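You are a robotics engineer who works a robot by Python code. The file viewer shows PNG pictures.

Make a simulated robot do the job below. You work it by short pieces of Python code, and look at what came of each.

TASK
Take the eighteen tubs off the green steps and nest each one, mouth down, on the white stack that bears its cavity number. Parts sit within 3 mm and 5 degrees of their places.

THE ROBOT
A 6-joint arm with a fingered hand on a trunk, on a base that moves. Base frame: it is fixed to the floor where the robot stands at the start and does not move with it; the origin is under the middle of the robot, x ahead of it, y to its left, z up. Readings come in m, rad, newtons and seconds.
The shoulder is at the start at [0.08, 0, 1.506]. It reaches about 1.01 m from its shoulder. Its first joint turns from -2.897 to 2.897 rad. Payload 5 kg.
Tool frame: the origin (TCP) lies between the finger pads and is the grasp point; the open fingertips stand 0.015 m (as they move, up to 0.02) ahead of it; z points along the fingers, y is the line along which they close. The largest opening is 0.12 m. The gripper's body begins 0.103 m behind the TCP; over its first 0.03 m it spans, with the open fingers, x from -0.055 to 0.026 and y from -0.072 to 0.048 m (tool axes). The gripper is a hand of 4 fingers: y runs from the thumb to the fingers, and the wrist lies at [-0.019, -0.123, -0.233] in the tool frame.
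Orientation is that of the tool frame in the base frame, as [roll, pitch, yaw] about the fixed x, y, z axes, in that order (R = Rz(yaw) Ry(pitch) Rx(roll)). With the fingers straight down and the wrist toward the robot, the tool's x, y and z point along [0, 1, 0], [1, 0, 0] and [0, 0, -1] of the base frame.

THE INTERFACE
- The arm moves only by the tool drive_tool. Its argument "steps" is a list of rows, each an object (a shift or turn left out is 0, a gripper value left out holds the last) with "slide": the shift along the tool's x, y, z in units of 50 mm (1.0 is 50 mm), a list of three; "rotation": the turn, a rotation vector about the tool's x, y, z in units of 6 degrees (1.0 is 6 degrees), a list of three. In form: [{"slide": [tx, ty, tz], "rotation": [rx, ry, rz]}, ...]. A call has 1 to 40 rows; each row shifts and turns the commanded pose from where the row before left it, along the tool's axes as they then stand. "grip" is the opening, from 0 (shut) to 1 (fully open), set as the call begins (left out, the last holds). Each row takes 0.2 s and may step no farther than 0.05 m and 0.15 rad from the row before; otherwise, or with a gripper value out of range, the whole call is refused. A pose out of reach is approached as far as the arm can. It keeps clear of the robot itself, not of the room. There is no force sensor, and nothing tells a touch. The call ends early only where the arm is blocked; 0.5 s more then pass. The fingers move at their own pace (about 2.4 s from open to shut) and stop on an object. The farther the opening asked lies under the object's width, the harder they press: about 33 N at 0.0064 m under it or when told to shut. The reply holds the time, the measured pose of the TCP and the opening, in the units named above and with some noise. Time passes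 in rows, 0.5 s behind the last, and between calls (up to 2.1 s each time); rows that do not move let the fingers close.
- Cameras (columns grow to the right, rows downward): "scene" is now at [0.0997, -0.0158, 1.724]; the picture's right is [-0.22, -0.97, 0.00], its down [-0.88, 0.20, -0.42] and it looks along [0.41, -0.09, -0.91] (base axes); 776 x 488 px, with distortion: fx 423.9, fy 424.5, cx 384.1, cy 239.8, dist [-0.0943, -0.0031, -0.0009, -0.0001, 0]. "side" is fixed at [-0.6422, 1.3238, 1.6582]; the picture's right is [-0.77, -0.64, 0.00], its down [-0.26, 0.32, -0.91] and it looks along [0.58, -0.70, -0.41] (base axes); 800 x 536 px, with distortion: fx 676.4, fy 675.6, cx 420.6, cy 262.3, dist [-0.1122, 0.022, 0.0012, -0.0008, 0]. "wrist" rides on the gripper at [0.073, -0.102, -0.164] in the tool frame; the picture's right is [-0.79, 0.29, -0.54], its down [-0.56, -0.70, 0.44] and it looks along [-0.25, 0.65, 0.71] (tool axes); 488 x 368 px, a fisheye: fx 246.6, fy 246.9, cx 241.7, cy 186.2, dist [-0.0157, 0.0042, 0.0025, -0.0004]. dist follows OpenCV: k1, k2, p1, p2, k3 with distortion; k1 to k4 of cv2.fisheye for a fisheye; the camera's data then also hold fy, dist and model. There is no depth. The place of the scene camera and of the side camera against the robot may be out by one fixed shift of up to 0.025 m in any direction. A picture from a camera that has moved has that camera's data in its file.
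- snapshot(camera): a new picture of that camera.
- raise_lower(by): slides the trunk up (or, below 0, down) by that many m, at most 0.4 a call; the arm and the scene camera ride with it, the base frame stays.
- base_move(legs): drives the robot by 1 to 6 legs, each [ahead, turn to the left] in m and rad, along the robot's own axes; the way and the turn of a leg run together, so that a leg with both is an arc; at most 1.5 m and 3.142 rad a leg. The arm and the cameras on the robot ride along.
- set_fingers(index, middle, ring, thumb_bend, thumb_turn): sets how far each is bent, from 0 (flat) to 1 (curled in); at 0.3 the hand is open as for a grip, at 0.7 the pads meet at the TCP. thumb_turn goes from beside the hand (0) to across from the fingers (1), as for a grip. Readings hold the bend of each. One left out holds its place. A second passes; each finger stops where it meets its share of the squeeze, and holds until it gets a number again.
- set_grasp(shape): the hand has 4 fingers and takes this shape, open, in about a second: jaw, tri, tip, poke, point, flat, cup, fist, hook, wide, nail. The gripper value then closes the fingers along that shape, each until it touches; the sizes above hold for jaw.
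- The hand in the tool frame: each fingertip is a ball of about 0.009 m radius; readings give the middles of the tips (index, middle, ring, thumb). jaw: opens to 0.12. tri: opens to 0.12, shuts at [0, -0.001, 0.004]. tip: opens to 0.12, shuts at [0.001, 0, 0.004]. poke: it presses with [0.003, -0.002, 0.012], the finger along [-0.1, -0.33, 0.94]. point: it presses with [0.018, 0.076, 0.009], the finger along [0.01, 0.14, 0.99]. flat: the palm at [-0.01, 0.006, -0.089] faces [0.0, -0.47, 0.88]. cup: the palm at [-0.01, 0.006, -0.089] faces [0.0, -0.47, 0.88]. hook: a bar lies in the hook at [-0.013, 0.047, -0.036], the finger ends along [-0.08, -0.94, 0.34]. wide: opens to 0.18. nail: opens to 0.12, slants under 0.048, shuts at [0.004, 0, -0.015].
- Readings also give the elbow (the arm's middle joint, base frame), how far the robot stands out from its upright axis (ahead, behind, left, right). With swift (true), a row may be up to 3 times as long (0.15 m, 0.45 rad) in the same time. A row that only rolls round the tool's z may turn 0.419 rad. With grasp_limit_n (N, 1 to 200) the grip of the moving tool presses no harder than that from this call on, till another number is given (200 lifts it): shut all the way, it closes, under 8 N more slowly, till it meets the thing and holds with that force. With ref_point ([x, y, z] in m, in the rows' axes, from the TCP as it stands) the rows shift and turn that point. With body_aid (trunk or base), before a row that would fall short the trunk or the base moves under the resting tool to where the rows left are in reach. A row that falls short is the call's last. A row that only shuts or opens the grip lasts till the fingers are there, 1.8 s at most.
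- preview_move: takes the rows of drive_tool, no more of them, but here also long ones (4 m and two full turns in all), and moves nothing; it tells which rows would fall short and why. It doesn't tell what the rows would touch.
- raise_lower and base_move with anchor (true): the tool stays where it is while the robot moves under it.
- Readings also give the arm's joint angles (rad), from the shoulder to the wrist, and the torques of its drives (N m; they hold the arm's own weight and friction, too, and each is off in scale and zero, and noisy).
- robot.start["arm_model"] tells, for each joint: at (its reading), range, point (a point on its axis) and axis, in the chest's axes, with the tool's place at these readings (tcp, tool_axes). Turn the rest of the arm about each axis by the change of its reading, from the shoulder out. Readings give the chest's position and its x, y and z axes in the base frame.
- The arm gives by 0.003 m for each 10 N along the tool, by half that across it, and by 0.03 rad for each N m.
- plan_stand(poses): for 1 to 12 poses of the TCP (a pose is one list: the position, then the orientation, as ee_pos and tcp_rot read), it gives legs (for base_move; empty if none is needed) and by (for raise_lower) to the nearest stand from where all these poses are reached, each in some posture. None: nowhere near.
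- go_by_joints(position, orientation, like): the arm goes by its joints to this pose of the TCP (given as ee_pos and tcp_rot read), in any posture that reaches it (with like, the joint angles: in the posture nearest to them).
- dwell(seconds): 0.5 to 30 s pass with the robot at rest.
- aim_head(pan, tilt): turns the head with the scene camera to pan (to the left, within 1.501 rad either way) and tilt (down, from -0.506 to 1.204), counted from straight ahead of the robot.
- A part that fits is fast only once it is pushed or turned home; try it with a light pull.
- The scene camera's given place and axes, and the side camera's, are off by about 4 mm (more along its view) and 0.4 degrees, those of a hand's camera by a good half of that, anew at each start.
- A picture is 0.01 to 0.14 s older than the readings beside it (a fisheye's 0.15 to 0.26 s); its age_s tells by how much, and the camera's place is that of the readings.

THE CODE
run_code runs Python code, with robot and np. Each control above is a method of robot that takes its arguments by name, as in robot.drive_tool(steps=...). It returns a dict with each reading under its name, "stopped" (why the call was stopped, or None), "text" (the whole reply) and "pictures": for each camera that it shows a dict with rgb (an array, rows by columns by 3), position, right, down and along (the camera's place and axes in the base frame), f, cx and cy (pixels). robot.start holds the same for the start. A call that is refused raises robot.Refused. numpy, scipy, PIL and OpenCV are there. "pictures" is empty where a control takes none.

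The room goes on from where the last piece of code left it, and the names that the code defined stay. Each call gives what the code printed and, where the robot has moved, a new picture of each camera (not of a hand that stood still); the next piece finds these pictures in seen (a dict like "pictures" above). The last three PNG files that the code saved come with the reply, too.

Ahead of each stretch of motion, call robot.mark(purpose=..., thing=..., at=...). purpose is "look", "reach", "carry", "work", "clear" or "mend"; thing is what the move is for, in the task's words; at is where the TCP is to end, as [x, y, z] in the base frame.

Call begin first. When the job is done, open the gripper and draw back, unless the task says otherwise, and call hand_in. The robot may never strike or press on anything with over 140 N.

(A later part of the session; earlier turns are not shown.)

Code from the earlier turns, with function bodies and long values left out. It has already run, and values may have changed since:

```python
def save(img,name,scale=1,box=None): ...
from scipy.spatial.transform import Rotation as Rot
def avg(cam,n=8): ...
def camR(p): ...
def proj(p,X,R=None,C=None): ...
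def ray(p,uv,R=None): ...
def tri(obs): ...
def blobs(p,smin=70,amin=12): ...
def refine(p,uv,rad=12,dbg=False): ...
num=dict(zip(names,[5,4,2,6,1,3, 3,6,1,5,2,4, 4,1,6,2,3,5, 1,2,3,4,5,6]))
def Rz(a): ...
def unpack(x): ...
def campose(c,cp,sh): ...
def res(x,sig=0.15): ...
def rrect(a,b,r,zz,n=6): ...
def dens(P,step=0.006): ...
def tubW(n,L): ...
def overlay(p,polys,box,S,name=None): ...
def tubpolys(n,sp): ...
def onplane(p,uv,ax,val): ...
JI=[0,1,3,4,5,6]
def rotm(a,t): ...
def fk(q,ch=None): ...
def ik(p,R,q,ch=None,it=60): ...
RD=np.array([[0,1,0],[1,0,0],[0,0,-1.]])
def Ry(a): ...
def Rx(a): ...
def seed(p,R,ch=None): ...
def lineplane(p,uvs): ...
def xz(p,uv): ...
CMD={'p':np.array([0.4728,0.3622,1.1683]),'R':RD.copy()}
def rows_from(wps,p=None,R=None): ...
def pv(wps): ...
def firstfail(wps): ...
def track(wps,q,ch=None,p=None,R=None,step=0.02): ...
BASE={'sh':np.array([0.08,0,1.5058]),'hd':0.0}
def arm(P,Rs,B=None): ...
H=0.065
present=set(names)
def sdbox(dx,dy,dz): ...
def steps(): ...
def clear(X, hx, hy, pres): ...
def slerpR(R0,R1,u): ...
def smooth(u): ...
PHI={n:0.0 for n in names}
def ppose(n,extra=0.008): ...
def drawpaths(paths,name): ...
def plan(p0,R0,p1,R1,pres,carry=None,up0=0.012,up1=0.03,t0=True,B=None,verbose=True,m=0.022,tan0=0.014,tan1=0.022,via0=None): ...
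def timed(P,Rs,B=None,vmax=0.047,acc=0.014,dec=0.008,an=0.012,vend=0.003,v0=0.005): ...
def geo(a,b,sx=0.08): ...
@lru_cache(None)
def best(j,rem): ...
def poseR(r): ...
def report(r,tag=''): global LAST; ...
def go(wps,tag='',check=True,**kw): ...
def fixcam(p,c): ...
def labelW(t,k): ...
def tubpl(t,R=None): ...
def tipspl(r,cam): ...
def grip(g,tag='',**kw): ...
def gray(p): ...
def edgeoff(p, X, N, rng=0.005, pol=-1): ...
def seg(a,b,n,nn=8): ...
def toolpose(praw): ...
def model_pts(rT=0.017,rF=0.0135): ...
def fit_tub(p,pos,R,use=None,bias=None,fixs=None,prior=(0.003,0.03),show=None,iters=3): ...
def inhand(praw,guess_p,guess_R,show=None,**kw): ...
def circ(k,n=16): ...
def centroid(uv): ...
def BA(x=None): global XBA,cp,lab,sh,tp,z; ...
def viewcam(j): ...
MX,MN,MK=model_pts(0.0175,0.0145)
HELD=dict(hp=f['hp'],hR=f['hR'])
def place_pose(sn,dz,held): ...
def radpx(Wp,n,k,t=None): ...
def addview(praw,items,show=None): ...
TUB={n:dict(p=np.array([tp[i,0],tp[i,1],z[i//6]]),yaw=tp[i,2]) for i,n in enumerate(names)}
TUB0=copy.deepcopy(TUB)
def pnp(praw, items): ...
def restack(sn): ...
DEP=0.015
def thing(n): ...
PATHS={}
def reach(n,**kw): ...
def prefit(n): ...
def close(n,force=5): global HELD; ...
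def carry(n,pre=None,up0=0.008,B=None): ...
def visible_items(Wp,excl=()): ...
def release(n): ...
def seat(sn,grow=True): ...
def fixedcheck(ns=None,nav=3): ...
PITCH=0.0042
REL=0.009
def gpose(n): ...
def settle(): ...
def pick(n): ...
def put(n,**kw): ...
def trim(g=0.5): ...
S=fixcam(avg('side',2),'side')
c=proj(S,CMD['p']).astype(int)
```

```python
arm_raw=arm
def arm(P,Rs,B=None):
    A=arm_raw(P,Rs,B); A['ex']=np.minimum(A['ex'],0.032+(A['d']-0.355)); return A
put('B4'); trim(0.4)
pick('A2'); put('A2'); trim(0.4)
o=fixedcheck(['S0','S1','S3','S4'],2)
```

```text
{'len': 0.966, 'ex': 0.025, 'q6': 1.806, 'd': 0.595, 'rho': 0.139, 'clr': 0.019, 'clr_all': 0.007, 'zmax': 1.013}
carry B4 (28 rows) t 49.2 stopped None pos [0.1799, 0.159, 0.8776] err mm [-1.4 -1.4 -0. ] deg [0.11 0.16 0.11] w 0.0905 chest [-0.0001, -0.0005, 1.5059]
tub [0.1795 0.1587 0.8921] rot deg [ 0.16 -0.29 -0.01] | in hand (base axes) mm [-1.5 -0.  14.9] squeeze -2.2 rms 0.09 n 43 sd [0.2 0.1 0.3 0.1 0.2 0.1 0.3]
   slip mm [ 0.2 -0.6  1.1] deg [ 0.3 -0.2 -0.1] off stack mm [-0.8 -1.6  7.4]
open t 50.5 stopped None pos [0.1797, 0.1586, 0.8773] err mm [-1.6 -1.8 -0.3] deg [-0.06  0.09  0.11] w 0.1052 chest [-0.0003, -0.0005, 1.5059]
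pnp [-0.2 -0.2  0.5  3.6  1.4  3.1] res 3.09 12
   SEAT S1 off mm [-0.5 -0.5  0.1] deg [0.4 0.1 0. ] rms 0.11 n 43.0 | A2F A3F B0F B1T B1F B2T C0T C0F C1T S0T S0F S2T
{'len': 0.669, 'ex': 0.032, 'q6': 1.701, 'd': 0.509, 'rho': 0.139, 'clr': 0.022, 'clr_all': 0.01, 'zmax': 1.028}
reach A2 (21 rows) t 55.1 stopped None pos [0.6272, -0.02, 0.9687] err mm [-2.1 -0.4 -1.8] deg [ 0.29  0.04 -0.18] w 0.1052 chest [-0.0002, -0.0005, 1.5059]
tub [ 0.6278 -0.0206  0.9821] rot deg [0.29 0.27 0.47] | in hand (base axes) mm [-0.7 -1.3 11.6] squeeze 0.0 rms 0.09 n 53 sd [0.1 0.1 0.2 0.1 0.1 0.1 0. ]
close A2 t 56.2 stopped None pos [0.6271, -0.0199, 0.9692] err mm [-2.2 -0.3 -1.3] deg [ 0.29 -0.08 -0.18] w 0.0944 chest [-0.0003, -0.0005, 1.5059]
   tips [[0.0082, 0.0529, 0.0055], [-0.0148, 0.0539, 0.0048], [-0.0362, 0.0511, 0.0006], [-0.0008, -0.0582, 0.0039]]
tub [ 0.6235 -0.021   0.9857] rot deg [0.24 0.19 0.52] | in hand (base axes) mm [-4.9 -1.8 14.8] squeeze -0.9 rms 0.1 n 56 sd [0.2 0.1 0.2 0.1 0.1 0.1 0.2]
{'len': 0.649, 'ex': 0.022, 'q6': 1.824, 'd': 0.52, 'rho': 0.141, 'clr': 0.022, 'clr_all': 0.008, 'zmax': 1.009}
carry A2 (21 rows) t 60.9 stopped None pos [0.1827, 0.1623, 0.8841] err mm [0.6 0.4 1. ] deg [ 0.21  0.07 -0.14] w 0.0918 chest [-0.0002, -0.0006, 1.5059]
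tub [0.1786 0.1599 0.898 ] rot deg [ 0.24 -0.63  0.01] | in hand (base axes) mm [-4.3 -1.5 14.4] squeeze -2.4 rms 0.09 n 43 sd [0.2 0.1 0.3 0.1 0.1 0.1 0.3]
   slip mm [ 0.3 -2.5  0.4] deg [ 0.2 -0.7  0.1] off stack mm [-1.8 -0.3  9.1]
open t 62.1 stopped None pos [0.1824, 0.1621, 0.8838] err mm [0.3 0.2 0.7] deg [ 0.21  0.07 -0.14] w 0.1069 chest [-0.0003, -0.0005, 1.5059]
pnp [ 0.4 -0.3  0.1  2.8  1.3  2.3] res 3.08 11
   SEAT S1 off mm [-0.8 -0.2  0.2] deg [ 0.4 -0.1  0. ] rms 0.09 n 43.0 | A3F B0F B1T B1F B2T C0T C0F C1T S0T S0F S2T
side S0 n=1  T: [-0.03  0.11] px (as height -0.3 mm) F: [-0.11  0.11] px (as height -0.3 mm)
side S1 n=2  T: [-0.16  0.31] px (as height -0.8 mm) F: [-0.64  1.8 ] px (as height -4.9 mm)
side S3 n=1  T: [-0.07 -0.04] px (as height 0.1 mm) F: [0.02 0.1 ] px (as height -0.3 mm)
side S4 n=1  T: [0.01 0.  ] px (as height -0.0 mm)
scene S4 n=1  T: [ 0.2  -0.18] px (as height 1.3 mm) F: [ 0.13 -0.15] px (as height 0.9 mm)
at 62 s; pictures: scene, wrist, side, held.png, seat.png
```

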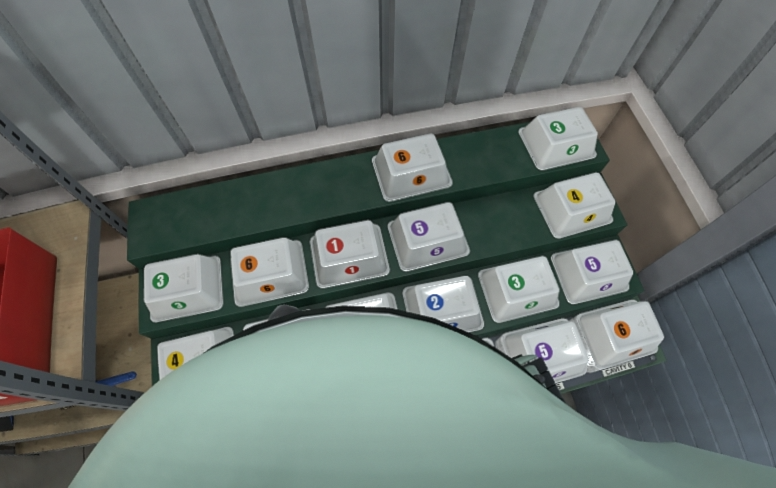

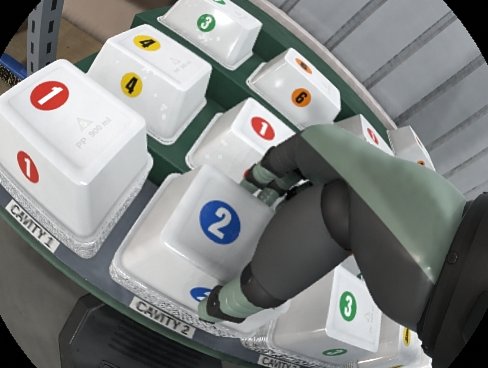

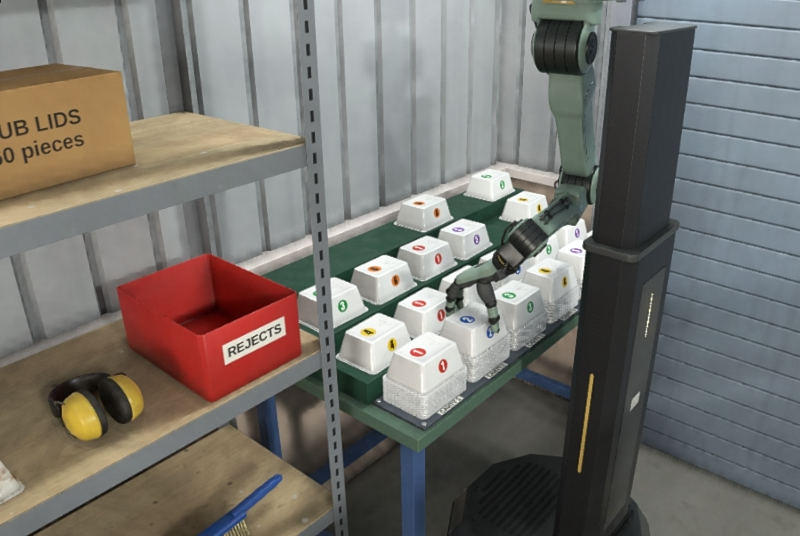

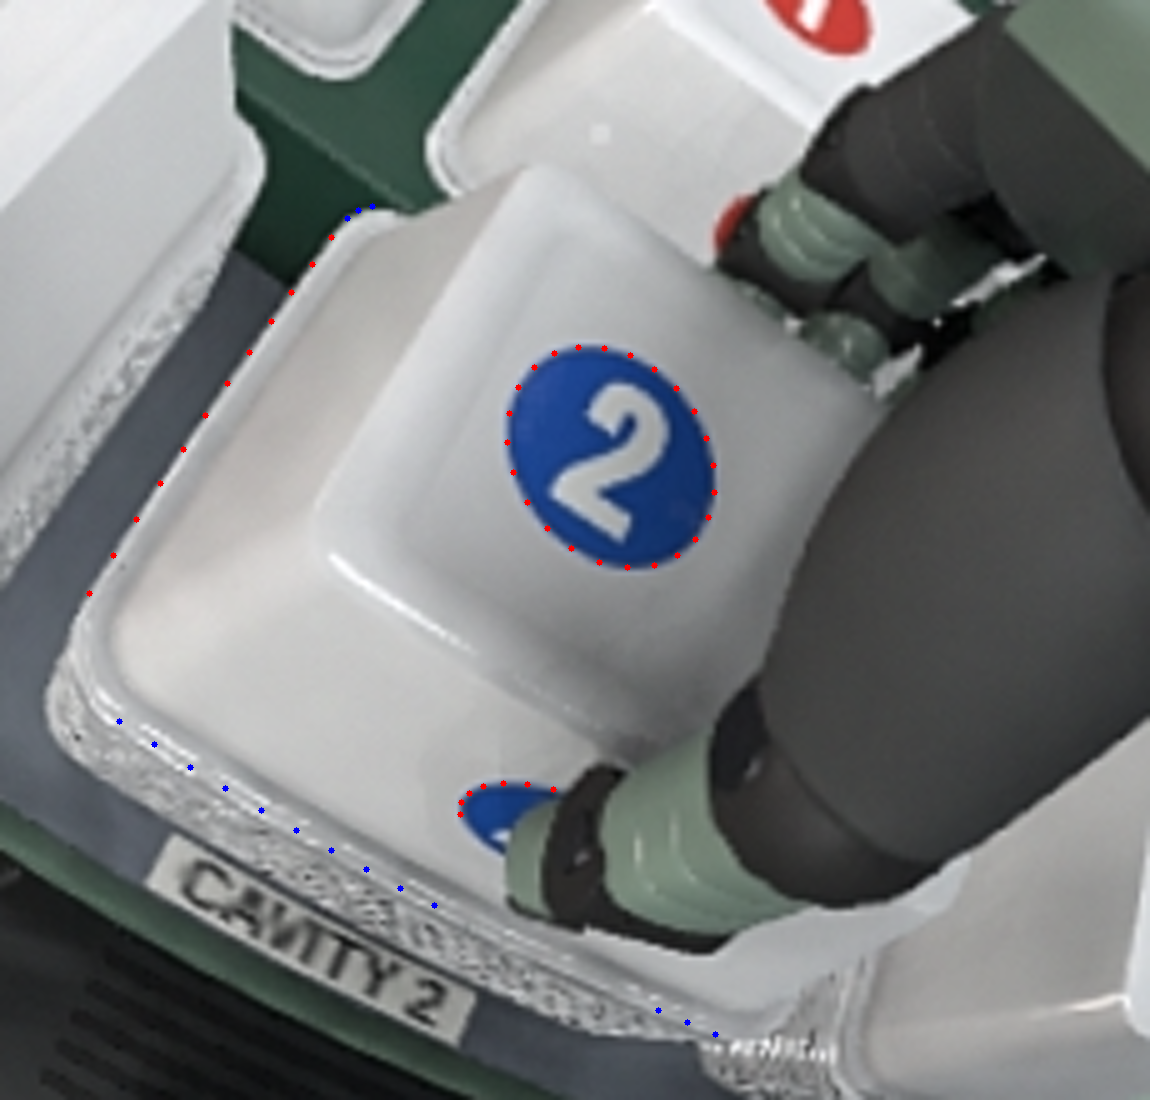

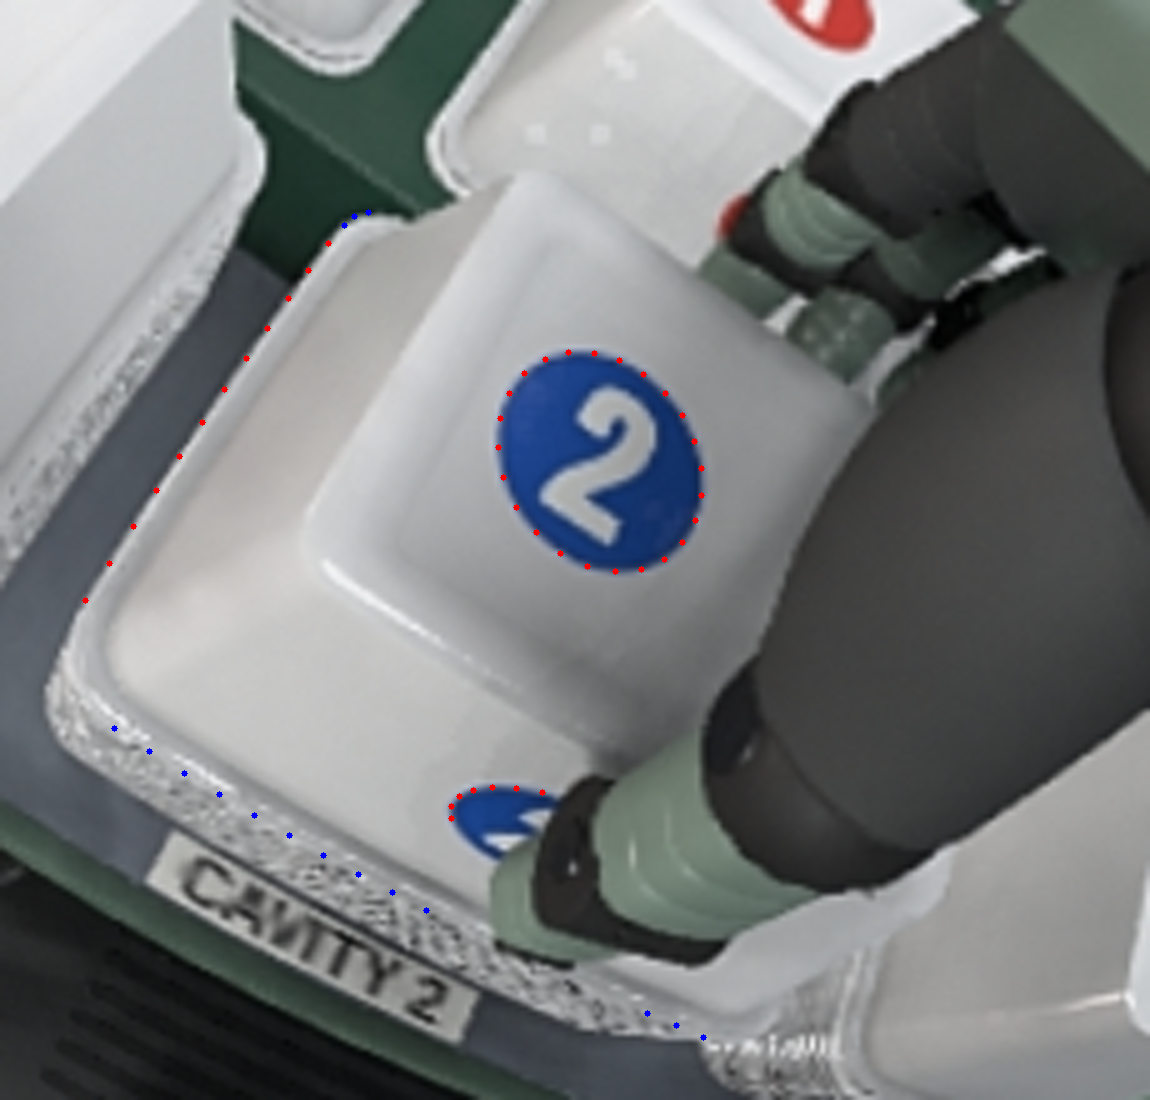

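```python
def settle():
    HELD['hp']=HELD['hp']+[0,0.0004,0.0003]
    tR=HELD['f']['tR']; HELD['hR']=tR.T@Rz(np.radians(-0.2))@tR@HELD['hR']
def pick(n):
    r=reach(n); assert r['stopped'] is None
    assert np.abs(np.array(r['ee_pos'])-CMD['p']).max()<0.004
    f=close(n); assert 0.086<HELD['w']<0.098 and f['rms']<0.3 and abs(f['p'][2]-TUB[n]['p'][2])<0.003
    settle()
pick('B1'); put('B1'); trim(0.3)
pick('C5'); put('C5'); trim(0.3)
```

```text
{'len': 0.41, 'ex': 0.032, 'q6': 1.715, 'd': 0.448, 'rho': 0.141, 'clr': 0.027, 'clr_all': 0.009, 'zmax': 0.978}
reach B1 (15 rows) t 65.6 stopped None pos [0.4793, 0.1588, 0.9197] err mm [ 0.2  0.6 -0.7] deg [-0.12  0.03  0.  ] w 0.1068 chest [-0.0002, -0.0004, 1.5059]
close B1 t 67.1 stopped None pos [0.4785, 0.1584, 0.9217] err mm [-0.6  0.2  1.3] deg [ 0.   -0.03  0.  ] w 0.0924 chest [-0.0003, -0.0005, 1.5059]
   tips [[0.0076, 0.0534, 0.0048], [-0.0141, 0.0529, 0.0046], [-0.0359, 0.0497, -0.0002], [0.002, -0.0576, 0.0039]]
tub [0.4754 0.1587 0.9355] rot deg [ 0.12  0.07 -1.43] | in hand (base axes) mm [-4.4 -1.7 15.1] squeeze -2.4 rms 0.14 n 56 sd [0.2 0.1 0.3 0.1 0.1 0.1 0.2]
{'len': 0.934, 'ex': 0.032, 'q6': 1.834, 'd': 0.669, 'rho': 0.257, 'clr': 0.02, 'clr_all': 0.008, 'zmax': 1.022}
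carry B1 (26 rows) t 72.9 stopped None pos [0.1844, -0.5575, 0.8786] err mm [-0.9 -0.1 -0.2] deg [ 0.07 -0.22 -0.02] w 0.0895 chest [-0.0005, -0.0008, 1.5059]
tub [ 0.1814 -0.5588  0.8924] rot deg [ 0.18  0.15 -0.06] | in hand (base axes) mm [-4.7 -2.2 13.6] squeeze -1.8 rms 0.08 n 43 sd [0.2 0.1 0.3 0.1 0.2 0.1 0.3]
   slip mm [-0.4 -0.6  1.2] deg [ 0.1  0.5 -0. ] off stack mm [0.1 0.3 7.7]
open t 74.3 stopped None pos [0.1847, -0.5576, 0.8795] err mm [-0.6 -0.2  0.7] deg [ 0.07 -0.22 -0.02] w 0.1054 chest [-0.0003, -0.0008, 1.5059]
pnp [ 1.8 -0.2  1.3 -0.1  0.4 -0.9] res 0.14 6
   SEAT S5 off mm [-0.6  0.3  0.8] deg [ 0.2  0.1 -0.1] rms 0.1 n 43.0 | B5T B5F C4T C4F C5T S4T
{'len': 0.226, 'ex': 0.072, 'q6': 1.642, 'd': 0.699, 'rho': 0.58, 'clr': 0.03, 'clr_all': 0.007, 'zmax': 0.934}
reach C5 (11 rows) t 76.8 stopped None pos [0.3305, -0.5566, 0.8701] err mm [0.4 0.5 0.2] deg [ 0.06 -0.15  0.13] w 0.1051 chest [-0.0002, -0.001, 1.5059]
close C5 t 77.9 stopped None pos [0.3306, -0.5563, 0.87] err mm [0.5 0.8 0.1] deg [-0.   -0.26  0.13] w 0.0914 chest [-0.0004, -0.0007, 1.5059]
   tips [[0.0077, 0.0552, 0.0048], [-0.0145, 0.0567, 0.0045], [-0.0347, 0.0539, -0.0006], [0.0, -0.0555, 0.0028]]
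tub [ 0.3286 -0.5575  0.8855] rot deg [ 0.26  0.26 -1.4 ] | in hand (base axes) mm [-2.8 -1.9 16. ] squeeze -1.8 rms 0.12 n 56 sd [0.2 0.1 0.3 0.1 0.1 0.1 0.2]
{'len': 0.374, 'ex': 0.076, 'q6': 1.905, 'd': 0.71, 'rho': 0.4, 'clr': 0.021, 'clr_all': 0.007, 'zmax': 0.977}
carry C5 (15 rows) t 81.4 stopped None pos [0.1821, -0.3778, 0.8811] err mm [-1.3 -0.6 -1.1] deg [ 0.14  0.06 -0.17] w 0.088 chest [-0.0007, -0.0007, 1.5059]
tub [ 0.1803 -0.3785  0.895 ] rot deg [ 0.31  0.08 -0.  ] | in hand (base axes) mm [-2.5 -2.2 14.6] squeeze -1.2 rms 0.1 n 43 sd [0.2 0.1 0.3 0.1 0.2 0.1 0.3]
   slip mm [-0.3 -0.1  1. ] deg [0.2 0.3 0.1] off stack mm [-0.7  0.7  6.1]
open t 82.7 stopped None pos [0.1838, -0.3783, 0.882] err mm [ 0.4 -1.1 -0.2] deg [ 0.02  0.06 -0.17] w 0.1053 chest [-0.0003, -0.0006, 1.5059]
pnp [ 1.2 -0.5 -0.9  1.2  2.6 -3.1] res 0.3 9
   SEAT S4 off mm [-0.1  0.2  0.3] deg [ 0.3 -0.1 -0.2] rms 0.13 n 43.0 | A5F B3F B5T C3T C3F C4T S3T S3F S5T
at 83 s; pictures: scene, wrist, side, held.png, seat.png
```

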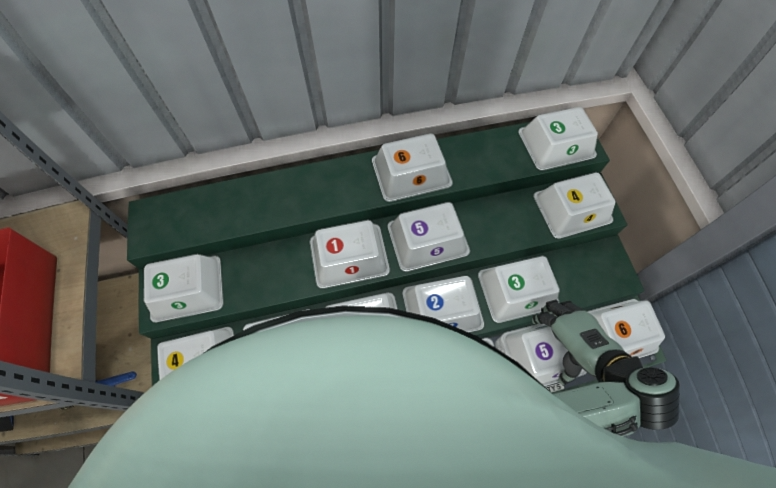

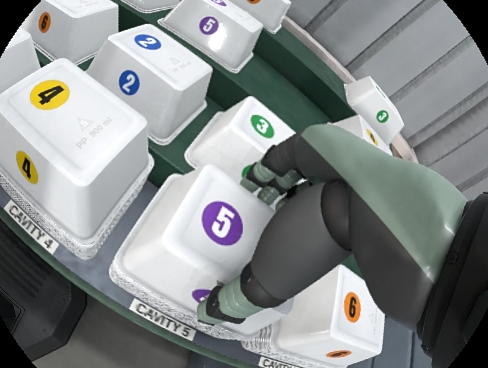

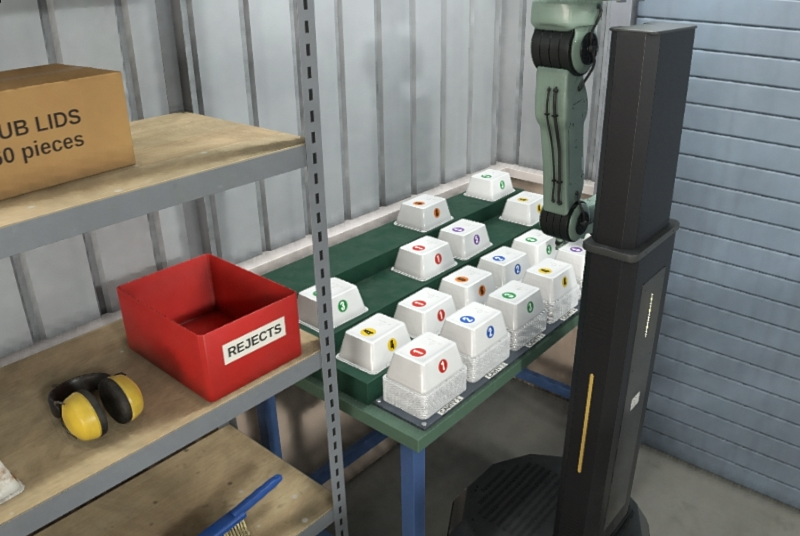

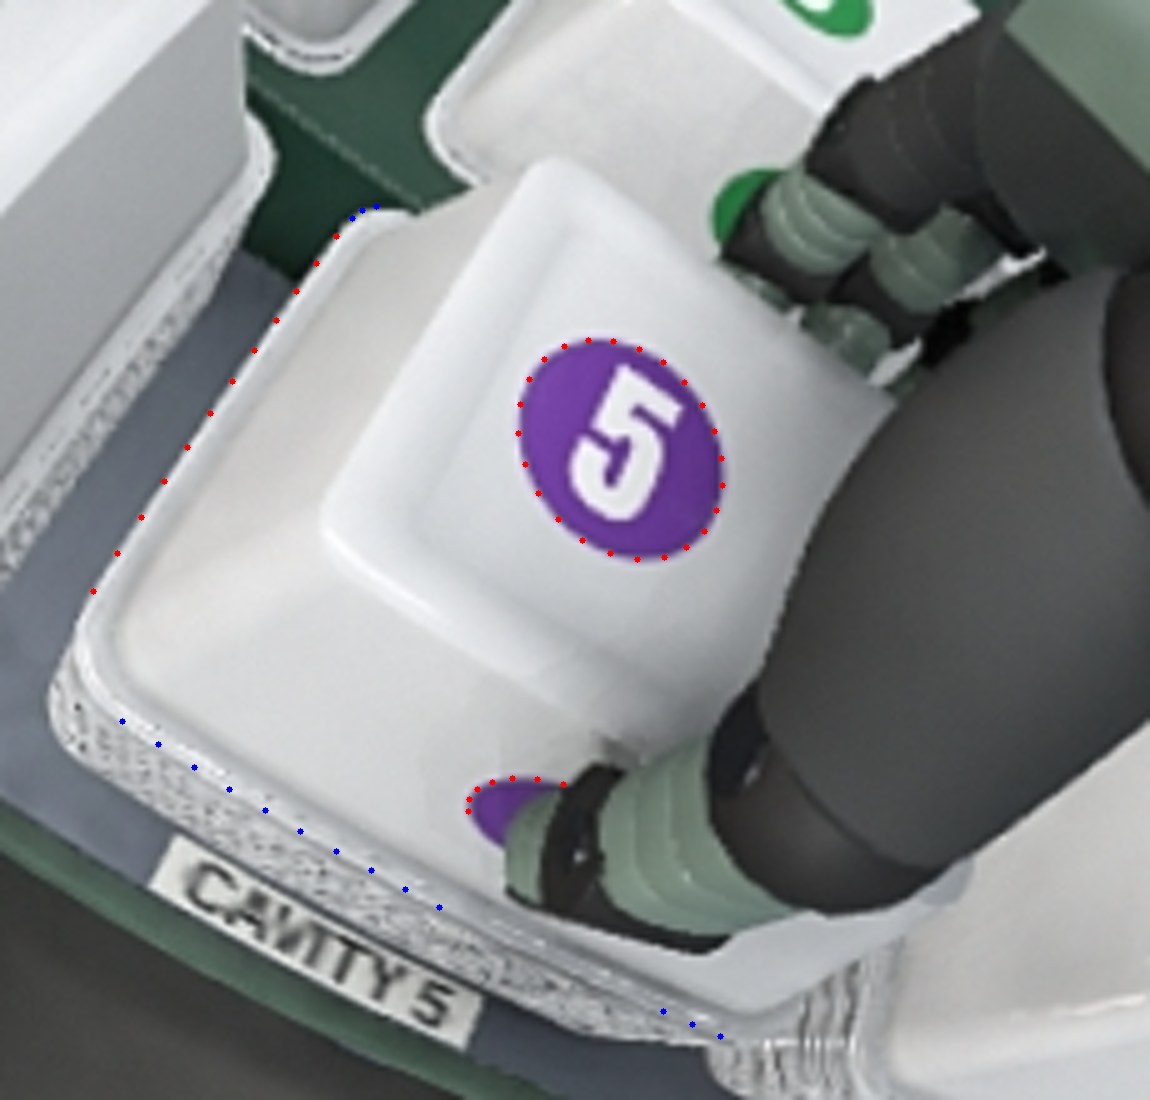

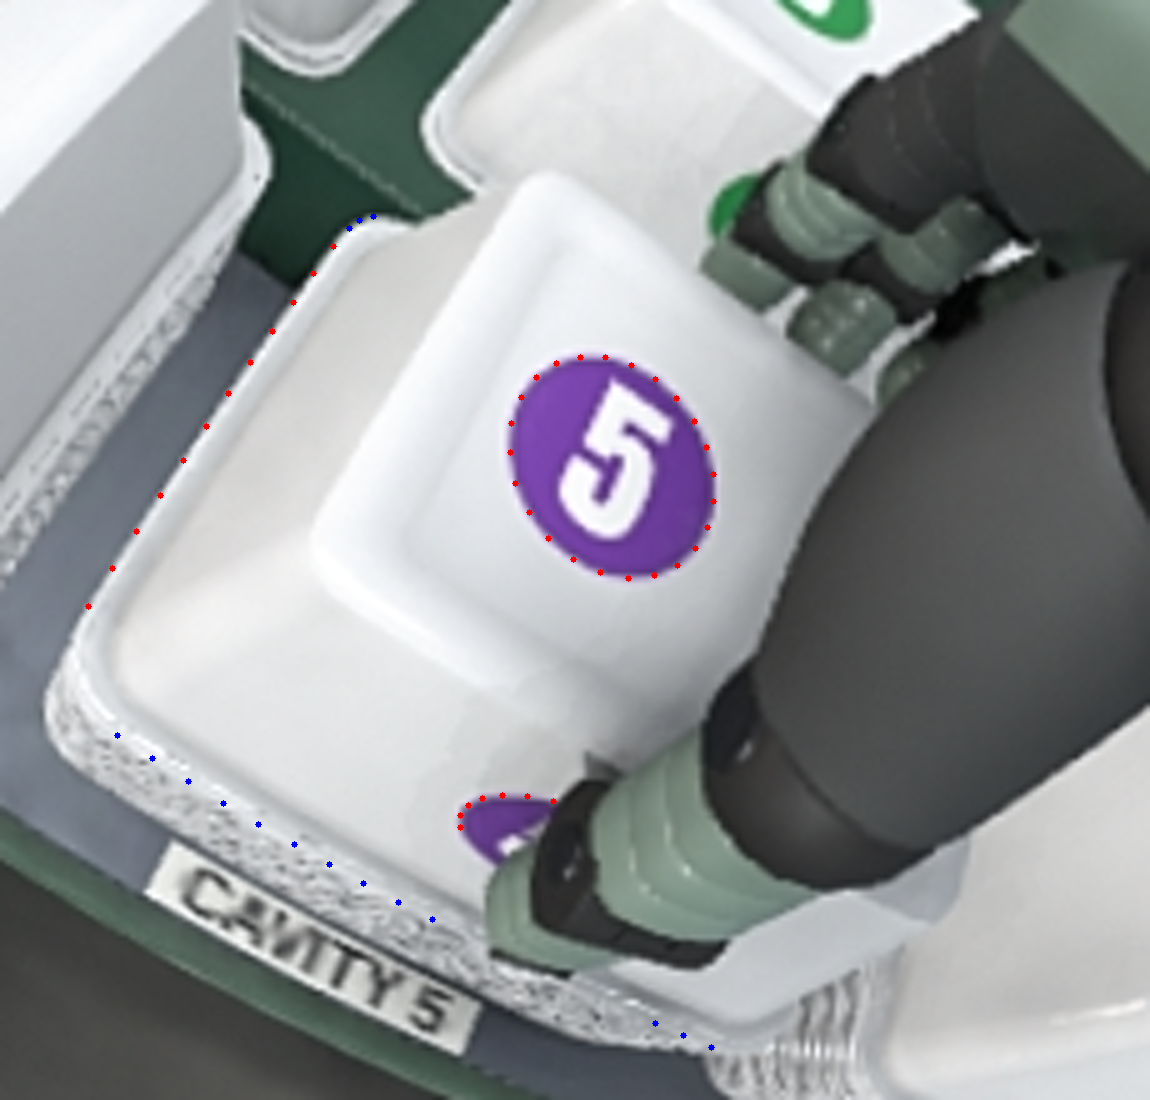

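```python
HT=0.15
pg,Rg=gpose('A5'); Rg=Rz(np.radians(-0.6))@Rg
ph=pg+[0,0,HT]
P,Rs,info=plan(ph,Rg,CMD['p'],CMD['R'],present,up0=0,up1=0.014,t0=False,tan1=0.02)
P,Rs=P[::-1],Rs[::-1]
w=timed(P,Rs,dec=0.012); print(np.round([a for a,b in w],3))
# check the later carry before committing
hh=dict(hp=np.array([-0.001,-0.002,-0.015]),hR=Rg.T@Rz(TUB['A5']['yaw']-0.01))
p1,R1=place_pose('S2',REL,hh)
P2_,Rs2_,info2=plan(ph,Rg,p1,R1,present-{'A5'},carry=np.array([0,0,DEP-H]),up0=0,up1=0.064,t0=False)
w2=timed(P2_,Rs2_); print(len(w2)); print(np.round([a for a,b in w2],3))
print(pv([w[len(w)//3],w[2*len(w)//3],w[-1]]+w2)['text'])
qs=track(w+w2,np.array(LAST['joint angles'])); print(np.round([q[JI] for q,e in qs[len(w)-1:]],2))
```

```text
{'len': 0.557, 'ex': 0.077, 'q6': 1.821, 'd': 0.741, 'rho': 0.4, 'clr': 0.033, 'clr_all': 0.009, 'zmax': 1.121}
[[ 0.184 -0.378  0.893]
 [ 0.188 -0.38   0.914]
 [ 0.203 -0.387  0.934]
 [ 0.234 -0.401  0.954]
 [ 0.271 -0.416  0.973]
 [ 0.31  -0.432  0.99 ]
 [ 0.349 -0.447  1.006]
 [ 0.388 -0.463  1.023]
 [ 0.427 -0.479  1.038]
 [ 0.466 -0.494  1.054]
 [ 0.505 -0.51   1.07 ]
 [ 0.544 -0.526  1.086]
 [ 0.58  -0.54   1.1  ]
 [ 0.606 -0.55   1.111]
 [ 0.623 -0.557  1.118]
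 [ 0.63  -0.56   1.121]]
{'len': 0.798, 'ex': -0.003, 'q6': 1.839, 'd': 0.741, 'rho': 0.045, 'clr': 0.014, 'clr_all': 0.008, 'zmax': 1.121}
23
[[ 0.623 -0.551  1.117]
 [ 0.608 -0.532  1.11 ]
 [ 0.584 -0.503  1.098]
 [ 0.556 -0.468  1.085]
 [ 0.527 -0.434  1.072]
 [ 0.499 -0.399  1.059]
 [ 0.47  -0.364  1.046]
 [ 0.441 -0.33   1.034]
 [ 0.412 -0.295  1.022]
 [ 0.383 -0.261  1.011]
 [ 0.354 -0.226  1.   ]
 [ 0.324 -0.192  0.989]
 [ 0.294 -0.158  0.978]
 [ 0.264 -0.124  0.968]
 [ 0.234 -0.09   0.957]
 [ 0.21  -0.061  0.953]
 [ 0.196 -0.04   0.956]
 [ 0.187 -0.026  0.956]
 [ 0.183 -0.019  0.946]
 [ 0.183 -0.019  0.923]
 [ 0.183 -0.019  0.9  ]
 [ 0.183 -0.019  0.886]
 [ 0.183 -0.019  0.879]]
every row is in reach
fingertips at the last pose, as now bent (base frame): [[0.244, -0.008, 0.874], [0.244, -0.031, 0.873], [0.244, -0.053, 0.877], [0.119, -0.019, 0.874]]
[[ 0.94  1.12  0.54  0.55 -1.31 -1.03]
 [ 0.94  1.05  0.68  0.54 -1.36 -1.  ]
 [ 0.94  0.93  0.89  0.53 -1.45 -0.95]
 [ 0.94  0.8   1.13  0.53 -1.54 -0.9 ]
 [ 0.95  0.67  1.34  0.53 -1.61 -0.86]
 [ 0.95  0.54  1.52  0.53 -1.66 -0.83]
 [ 0.96  0.43  1.68  0.53 -1.7  -0.82]
 [ 0.97  0.32  1.82  0.54 -1.72 -0.81]
 [ 0.97  0.2   1.94  0.54 -1.74 -0.8 ]
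 [ 0.99  0.09  2.05  0.55 -1.74 -0.81]
 [ 1.   -0.03  2.15  0.55 -1.73 -0.83]
 [ 1.02 -0.15  2.24  0.55 -1.71 -0.86]
 [ 1.05 -0.28  2.32  0.56 -1.67 -0.91]
 [ 1.1  -0.41  2.37  0.57 -1.63 -0.98]
 [ 1.17 -0.55  2.42  0.59 -1.59 -1.09]
 [ 1.3  -0.68  2.44  0.62 -1.57 -1.25]
 [ 1.48 -0.78  2.45  0.64 -1.61 -1.45]
 [ 1.67 -0.85  2.48  0.65 -1.69 -1.63]
 [ 1.87 -0.88  2.48  0.62 -1.79 -1.81]
 [ 2.02 -0.9   2.46  0.59 -1.84 -1.96]
 [ 2.03 -0.89  2.39  0.58 -1.79 -2.  ]
 [ 2.03 -0.87  2.32  0.57 -1.74 -2.03]
 [ 2.03 -0.86  2.27  0.57 -1.71 -2.05]
 [ 2.03 -0.86  2.25  0.57 -1.7  -2.06]]
at 83 s; pictures: scene, wrist, side
```

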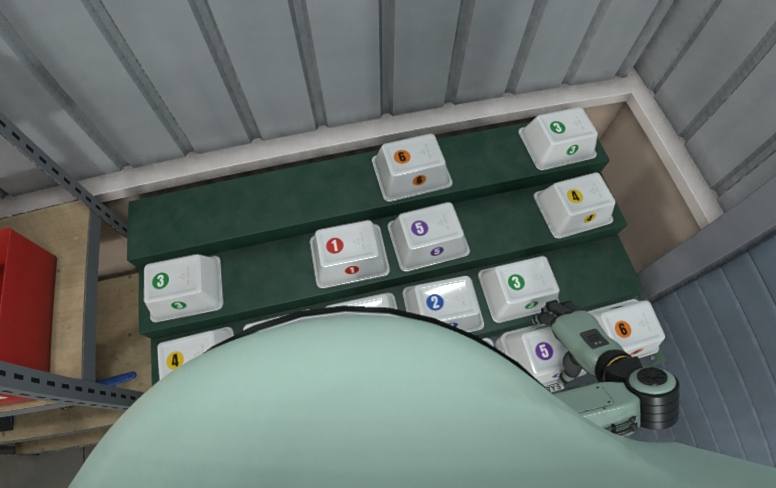

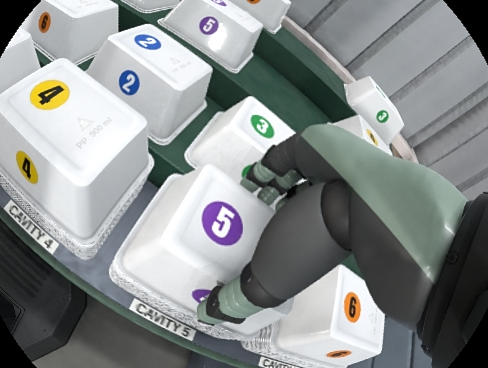

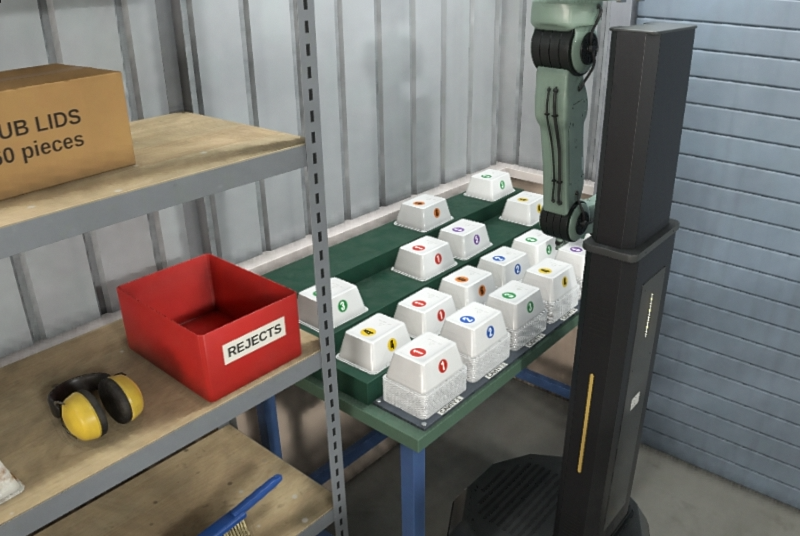

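```python
DMIN=0.325
def arm(P,Rs,B=None):
    A=arm_raw(P,Rs,B); dm=DMIN+(0.35-DMIN)*np.clip((A['rho']-0.1)/0.08,0,1)
    A['ex']=np.minimum(A['ex'],0.032+(A['d']-dm)); return A
robot.mark(purpose='reach',thing=thing('A5'),at=pg.tolist())
r=go(w,'over A5')
e=np.array(r['ee_pos'])-CMD['p']; assert np.abs(e[:2]).max()<0.003 and r['stopped'] is None
print(r['joint angles'])
def trunk(by):
    r=robot.raise_lower(by=by); CMD['p']=CMD['p']+[0,0,by]; BASE['sh']=BASE['sh']+[0,0,by]; report(r,'trunk'); return r
r=trunk(-HT)
assert np.abs(np.array(r['ee_pos'])-CMD['p']).max()<0.004
f=close('A5')
```

```text
over A5 (16 rows) t 86.5 stopped None pos [0.6299, -0.5587, 1.1191] err mm [-0.4  1.3 -1.4] deg [-0.06 -0.04 -0.32] w 0.1052 chest [-0.0004, -0.0008, 1.5059]
[0.935, 1.108, 0.0, 0.559, 0.543, -1.307, -1.023]
trunk t 89.2 stopped None pos [0.6321, -0.559, 0.9711] err mm [1.8 1.  0.6] deg [-0.17 -0.16 -0.32] w 0.1052 chest [0.0004, 0.0, 1.3572]
close A5 t 90.3 stopped None pos [0.6321, -0.559, 0.9706] err mm [1.8 1.  0.1] deg [-0.06 -0.04 -0.32] w 0.0933 chest [0.0005, -0.0001, 1.3572]
   tips [[0.0082, 0.052, 0.0047], [-0.0145, 0.0543, 0.0043], [-0.0355, 0.0515, 0.0002], [-0.0001, -0.0584, 0.0037]]
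tub [ 0.6259 -0.5602  0.9853] rot deg [0.24 0.33 2.2 ] | in hand (base axes) mm [-5.1 -2.7 15.3] squeeze -1.7 rms 0.35 n 56 sd [0.2 0.1 0.3 0.1 0.1 0.1 0.2]
at 90 s; pictures: scene, wrist, side, held.png
```

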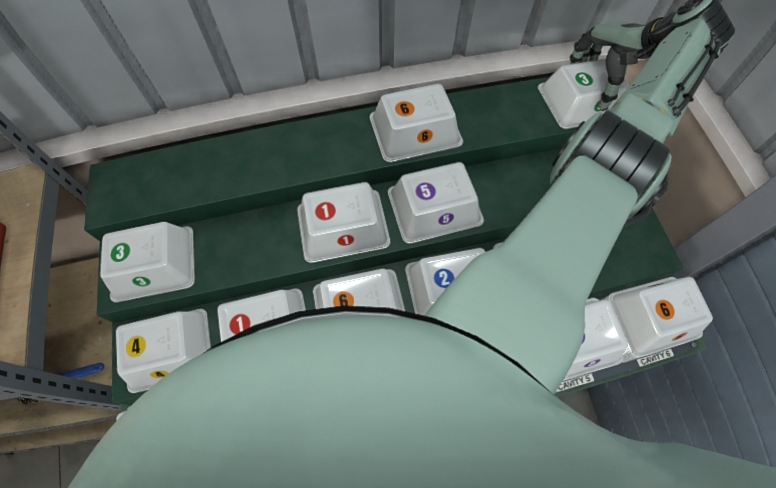

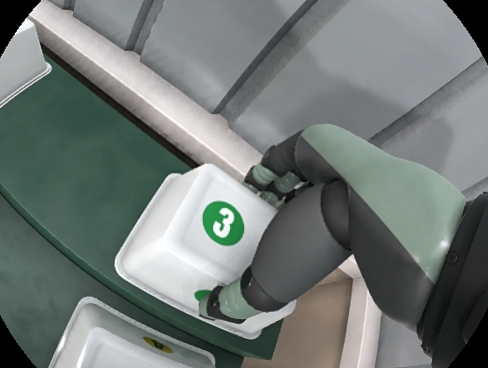

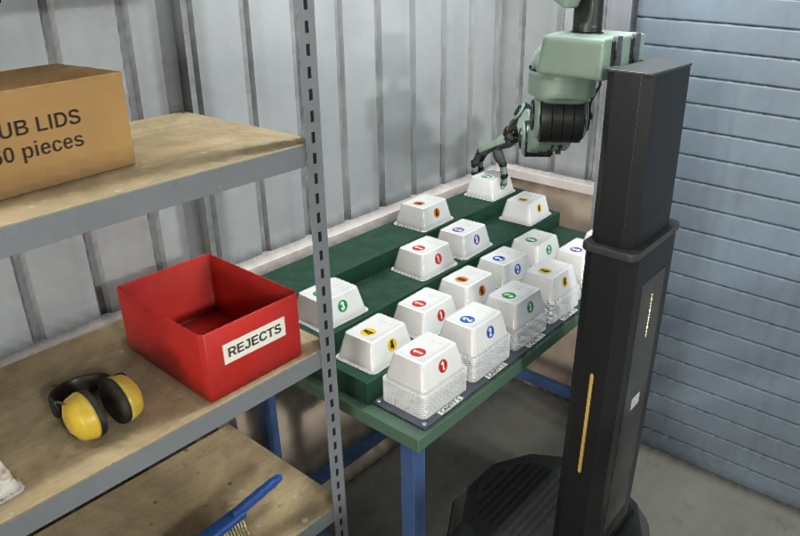

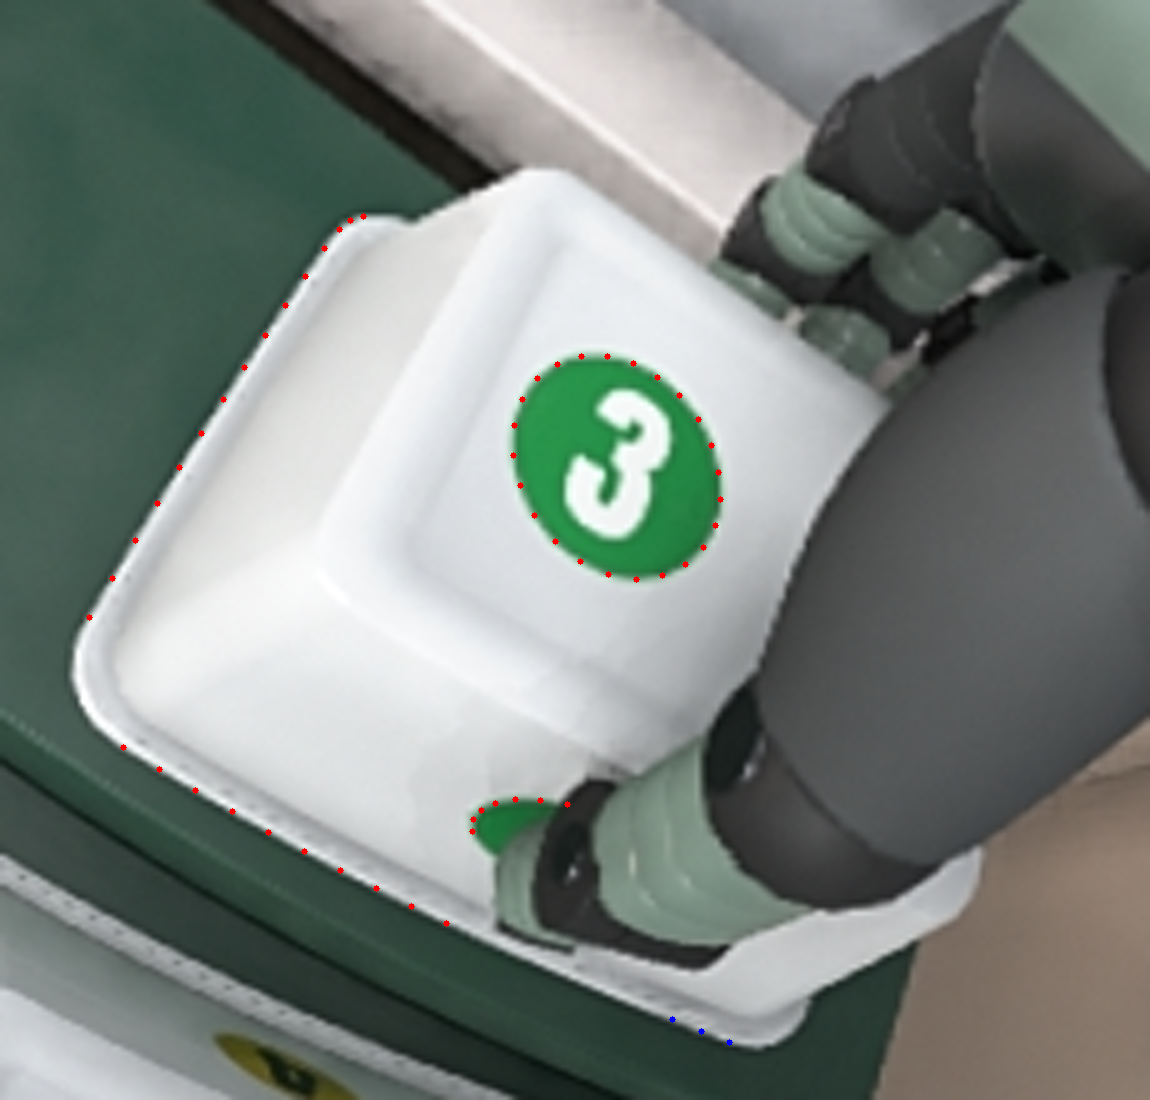

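```python
settle()
def carry(n,up0=0.008,B=None,t0=True):
    sn='S%d'%(num[n]-1); present.discard(n)
    p1,R1=place_pose(sn,REL,HELD)
    P,Rs,info=plan(CMD['p'],CMD['R'],p1,R1,present,carry=np.array([0,0,DEP-H]),up0=up0,up1=0.064,B=B,t0=t0); PATHS['c'+n]=(P,Rs,info)
    assert info['clr']>0.012 and info['q6']<1.995 and info['ex']>0.012,info
    w=timed(P,Rs,B)
    robot.mark(purpose='carry',thing='tub %d to stack %d'%(num[n],num[n]),at=p1.tolist())
    r=go(w,'carry '+n)
    pw=avg('wrist',1)
    f=inhand(pw,HELD['hp'],HELD['hR'],use=np.isin(MK,['T','F','left']),show='held.png')
    print('   slip mm',np.round((f['hp']-HELD['hp'])*1e3,1),'deg',np.round(np.degrees(Rot.from_matrix(f['R']@(f['tR']@HELD['hR']).T).as_rotvec()),1),'off stack mm',np.round((f['p']-TUB[sn]['p'])*1e3,1))
    return f
robot.mark(purpose='carry',thing='tub 3 to stack 3',at=place_pose('S2',REL,HELD)[0].tolist())
r=trunk(0.17); BASE['sh'][2]=r['chest position'][2]
CMD['p'][2]=0.5*(CMD['p'][2]+r['ee_pos'][2])
f=inhand(avg('wrist',2),HELD['hp'],HELD['hR'],use=np.isin(MK,['T','left','near','fc']))
print(np.round((f['hp']-HELD['hp'])*1e3,1))
assert np.linalg.norm(f['hp']-HELD['hp'])<0.004
put('A5',up0=0,t0=False)
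```

```text
trunk t 92.7 stopped None pos [0.6307, -0.5584, 1.1389] err mm [ 0.4  1.6 -1.6] deg [-0.05 -0.09  0.31] w 0.0909 chest [0.0004, -0.0007, 1.5243]
tub [ 0.6284 -0.5615  1.1537] rot deg [0.46 0.39 2.46] | in hand (base axes) mm [-3.7 -2.7 15.3] squeeze -4.7 rms 0.12 n 49 sd [0.2 0.1 0.3 0.1 0.1 0.1 0.3]
[ 0.   1.  -0.3]
{'len': 0.81, 'ex': 0.031, 'q6': 1.799, 'd': 0.741, 'rho': 0.041, 'clr': 0.023, 'clr_all': 0.008, 'zmax': 1.14}
carry A5 (23 rows) t 98.0 stopped None pos [0.1858, -0.0176, 0.8777] err mm [ 0.2 -0.5 -1. ] deg [-0.14  0.13  0.3 ] w 0.0884 chest [-0.0, -0.0002, 1.5243]
tub [ 0.1801 -0.0191  0.893 ] rot deg [0.13 0.27 0.  ] | in hand (base axes) mm [-5.3 -2.8 14. ] squeeze -1.9 rms 0.36 n 43 sd [0.2 0.1 0.3 0.1 0.2 0.1 0.3]
   slip mm [-0.3 -0.5  0.9] deg [ 0.3  0.3 -0.4] off stack mm [-0.6  0.5  8.4]
open t 99.5 stopped None pos [0.1847, -0.0168, 0.8774] err mm [-0.9  0.3 -1.3] deg [-0.14  0.01  0.31] w 0.1063 chest [0.0002, -0.0002, 1.5243]
pnp [ 1.2  0.  -1.   1.3 -0.1  1. ] res 0.34 11
   SEAT S2 off mm [-0.4  0.5  0.6] deg [ 0.2 -0.1 -0.1] rms 0.11 n 42.0 | A3F B2T B2F C0F C1T C1F C2T S1T S1F S3T S3F
at 99 s; pictures: scene, wrist, side, held.png, seat.png
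```

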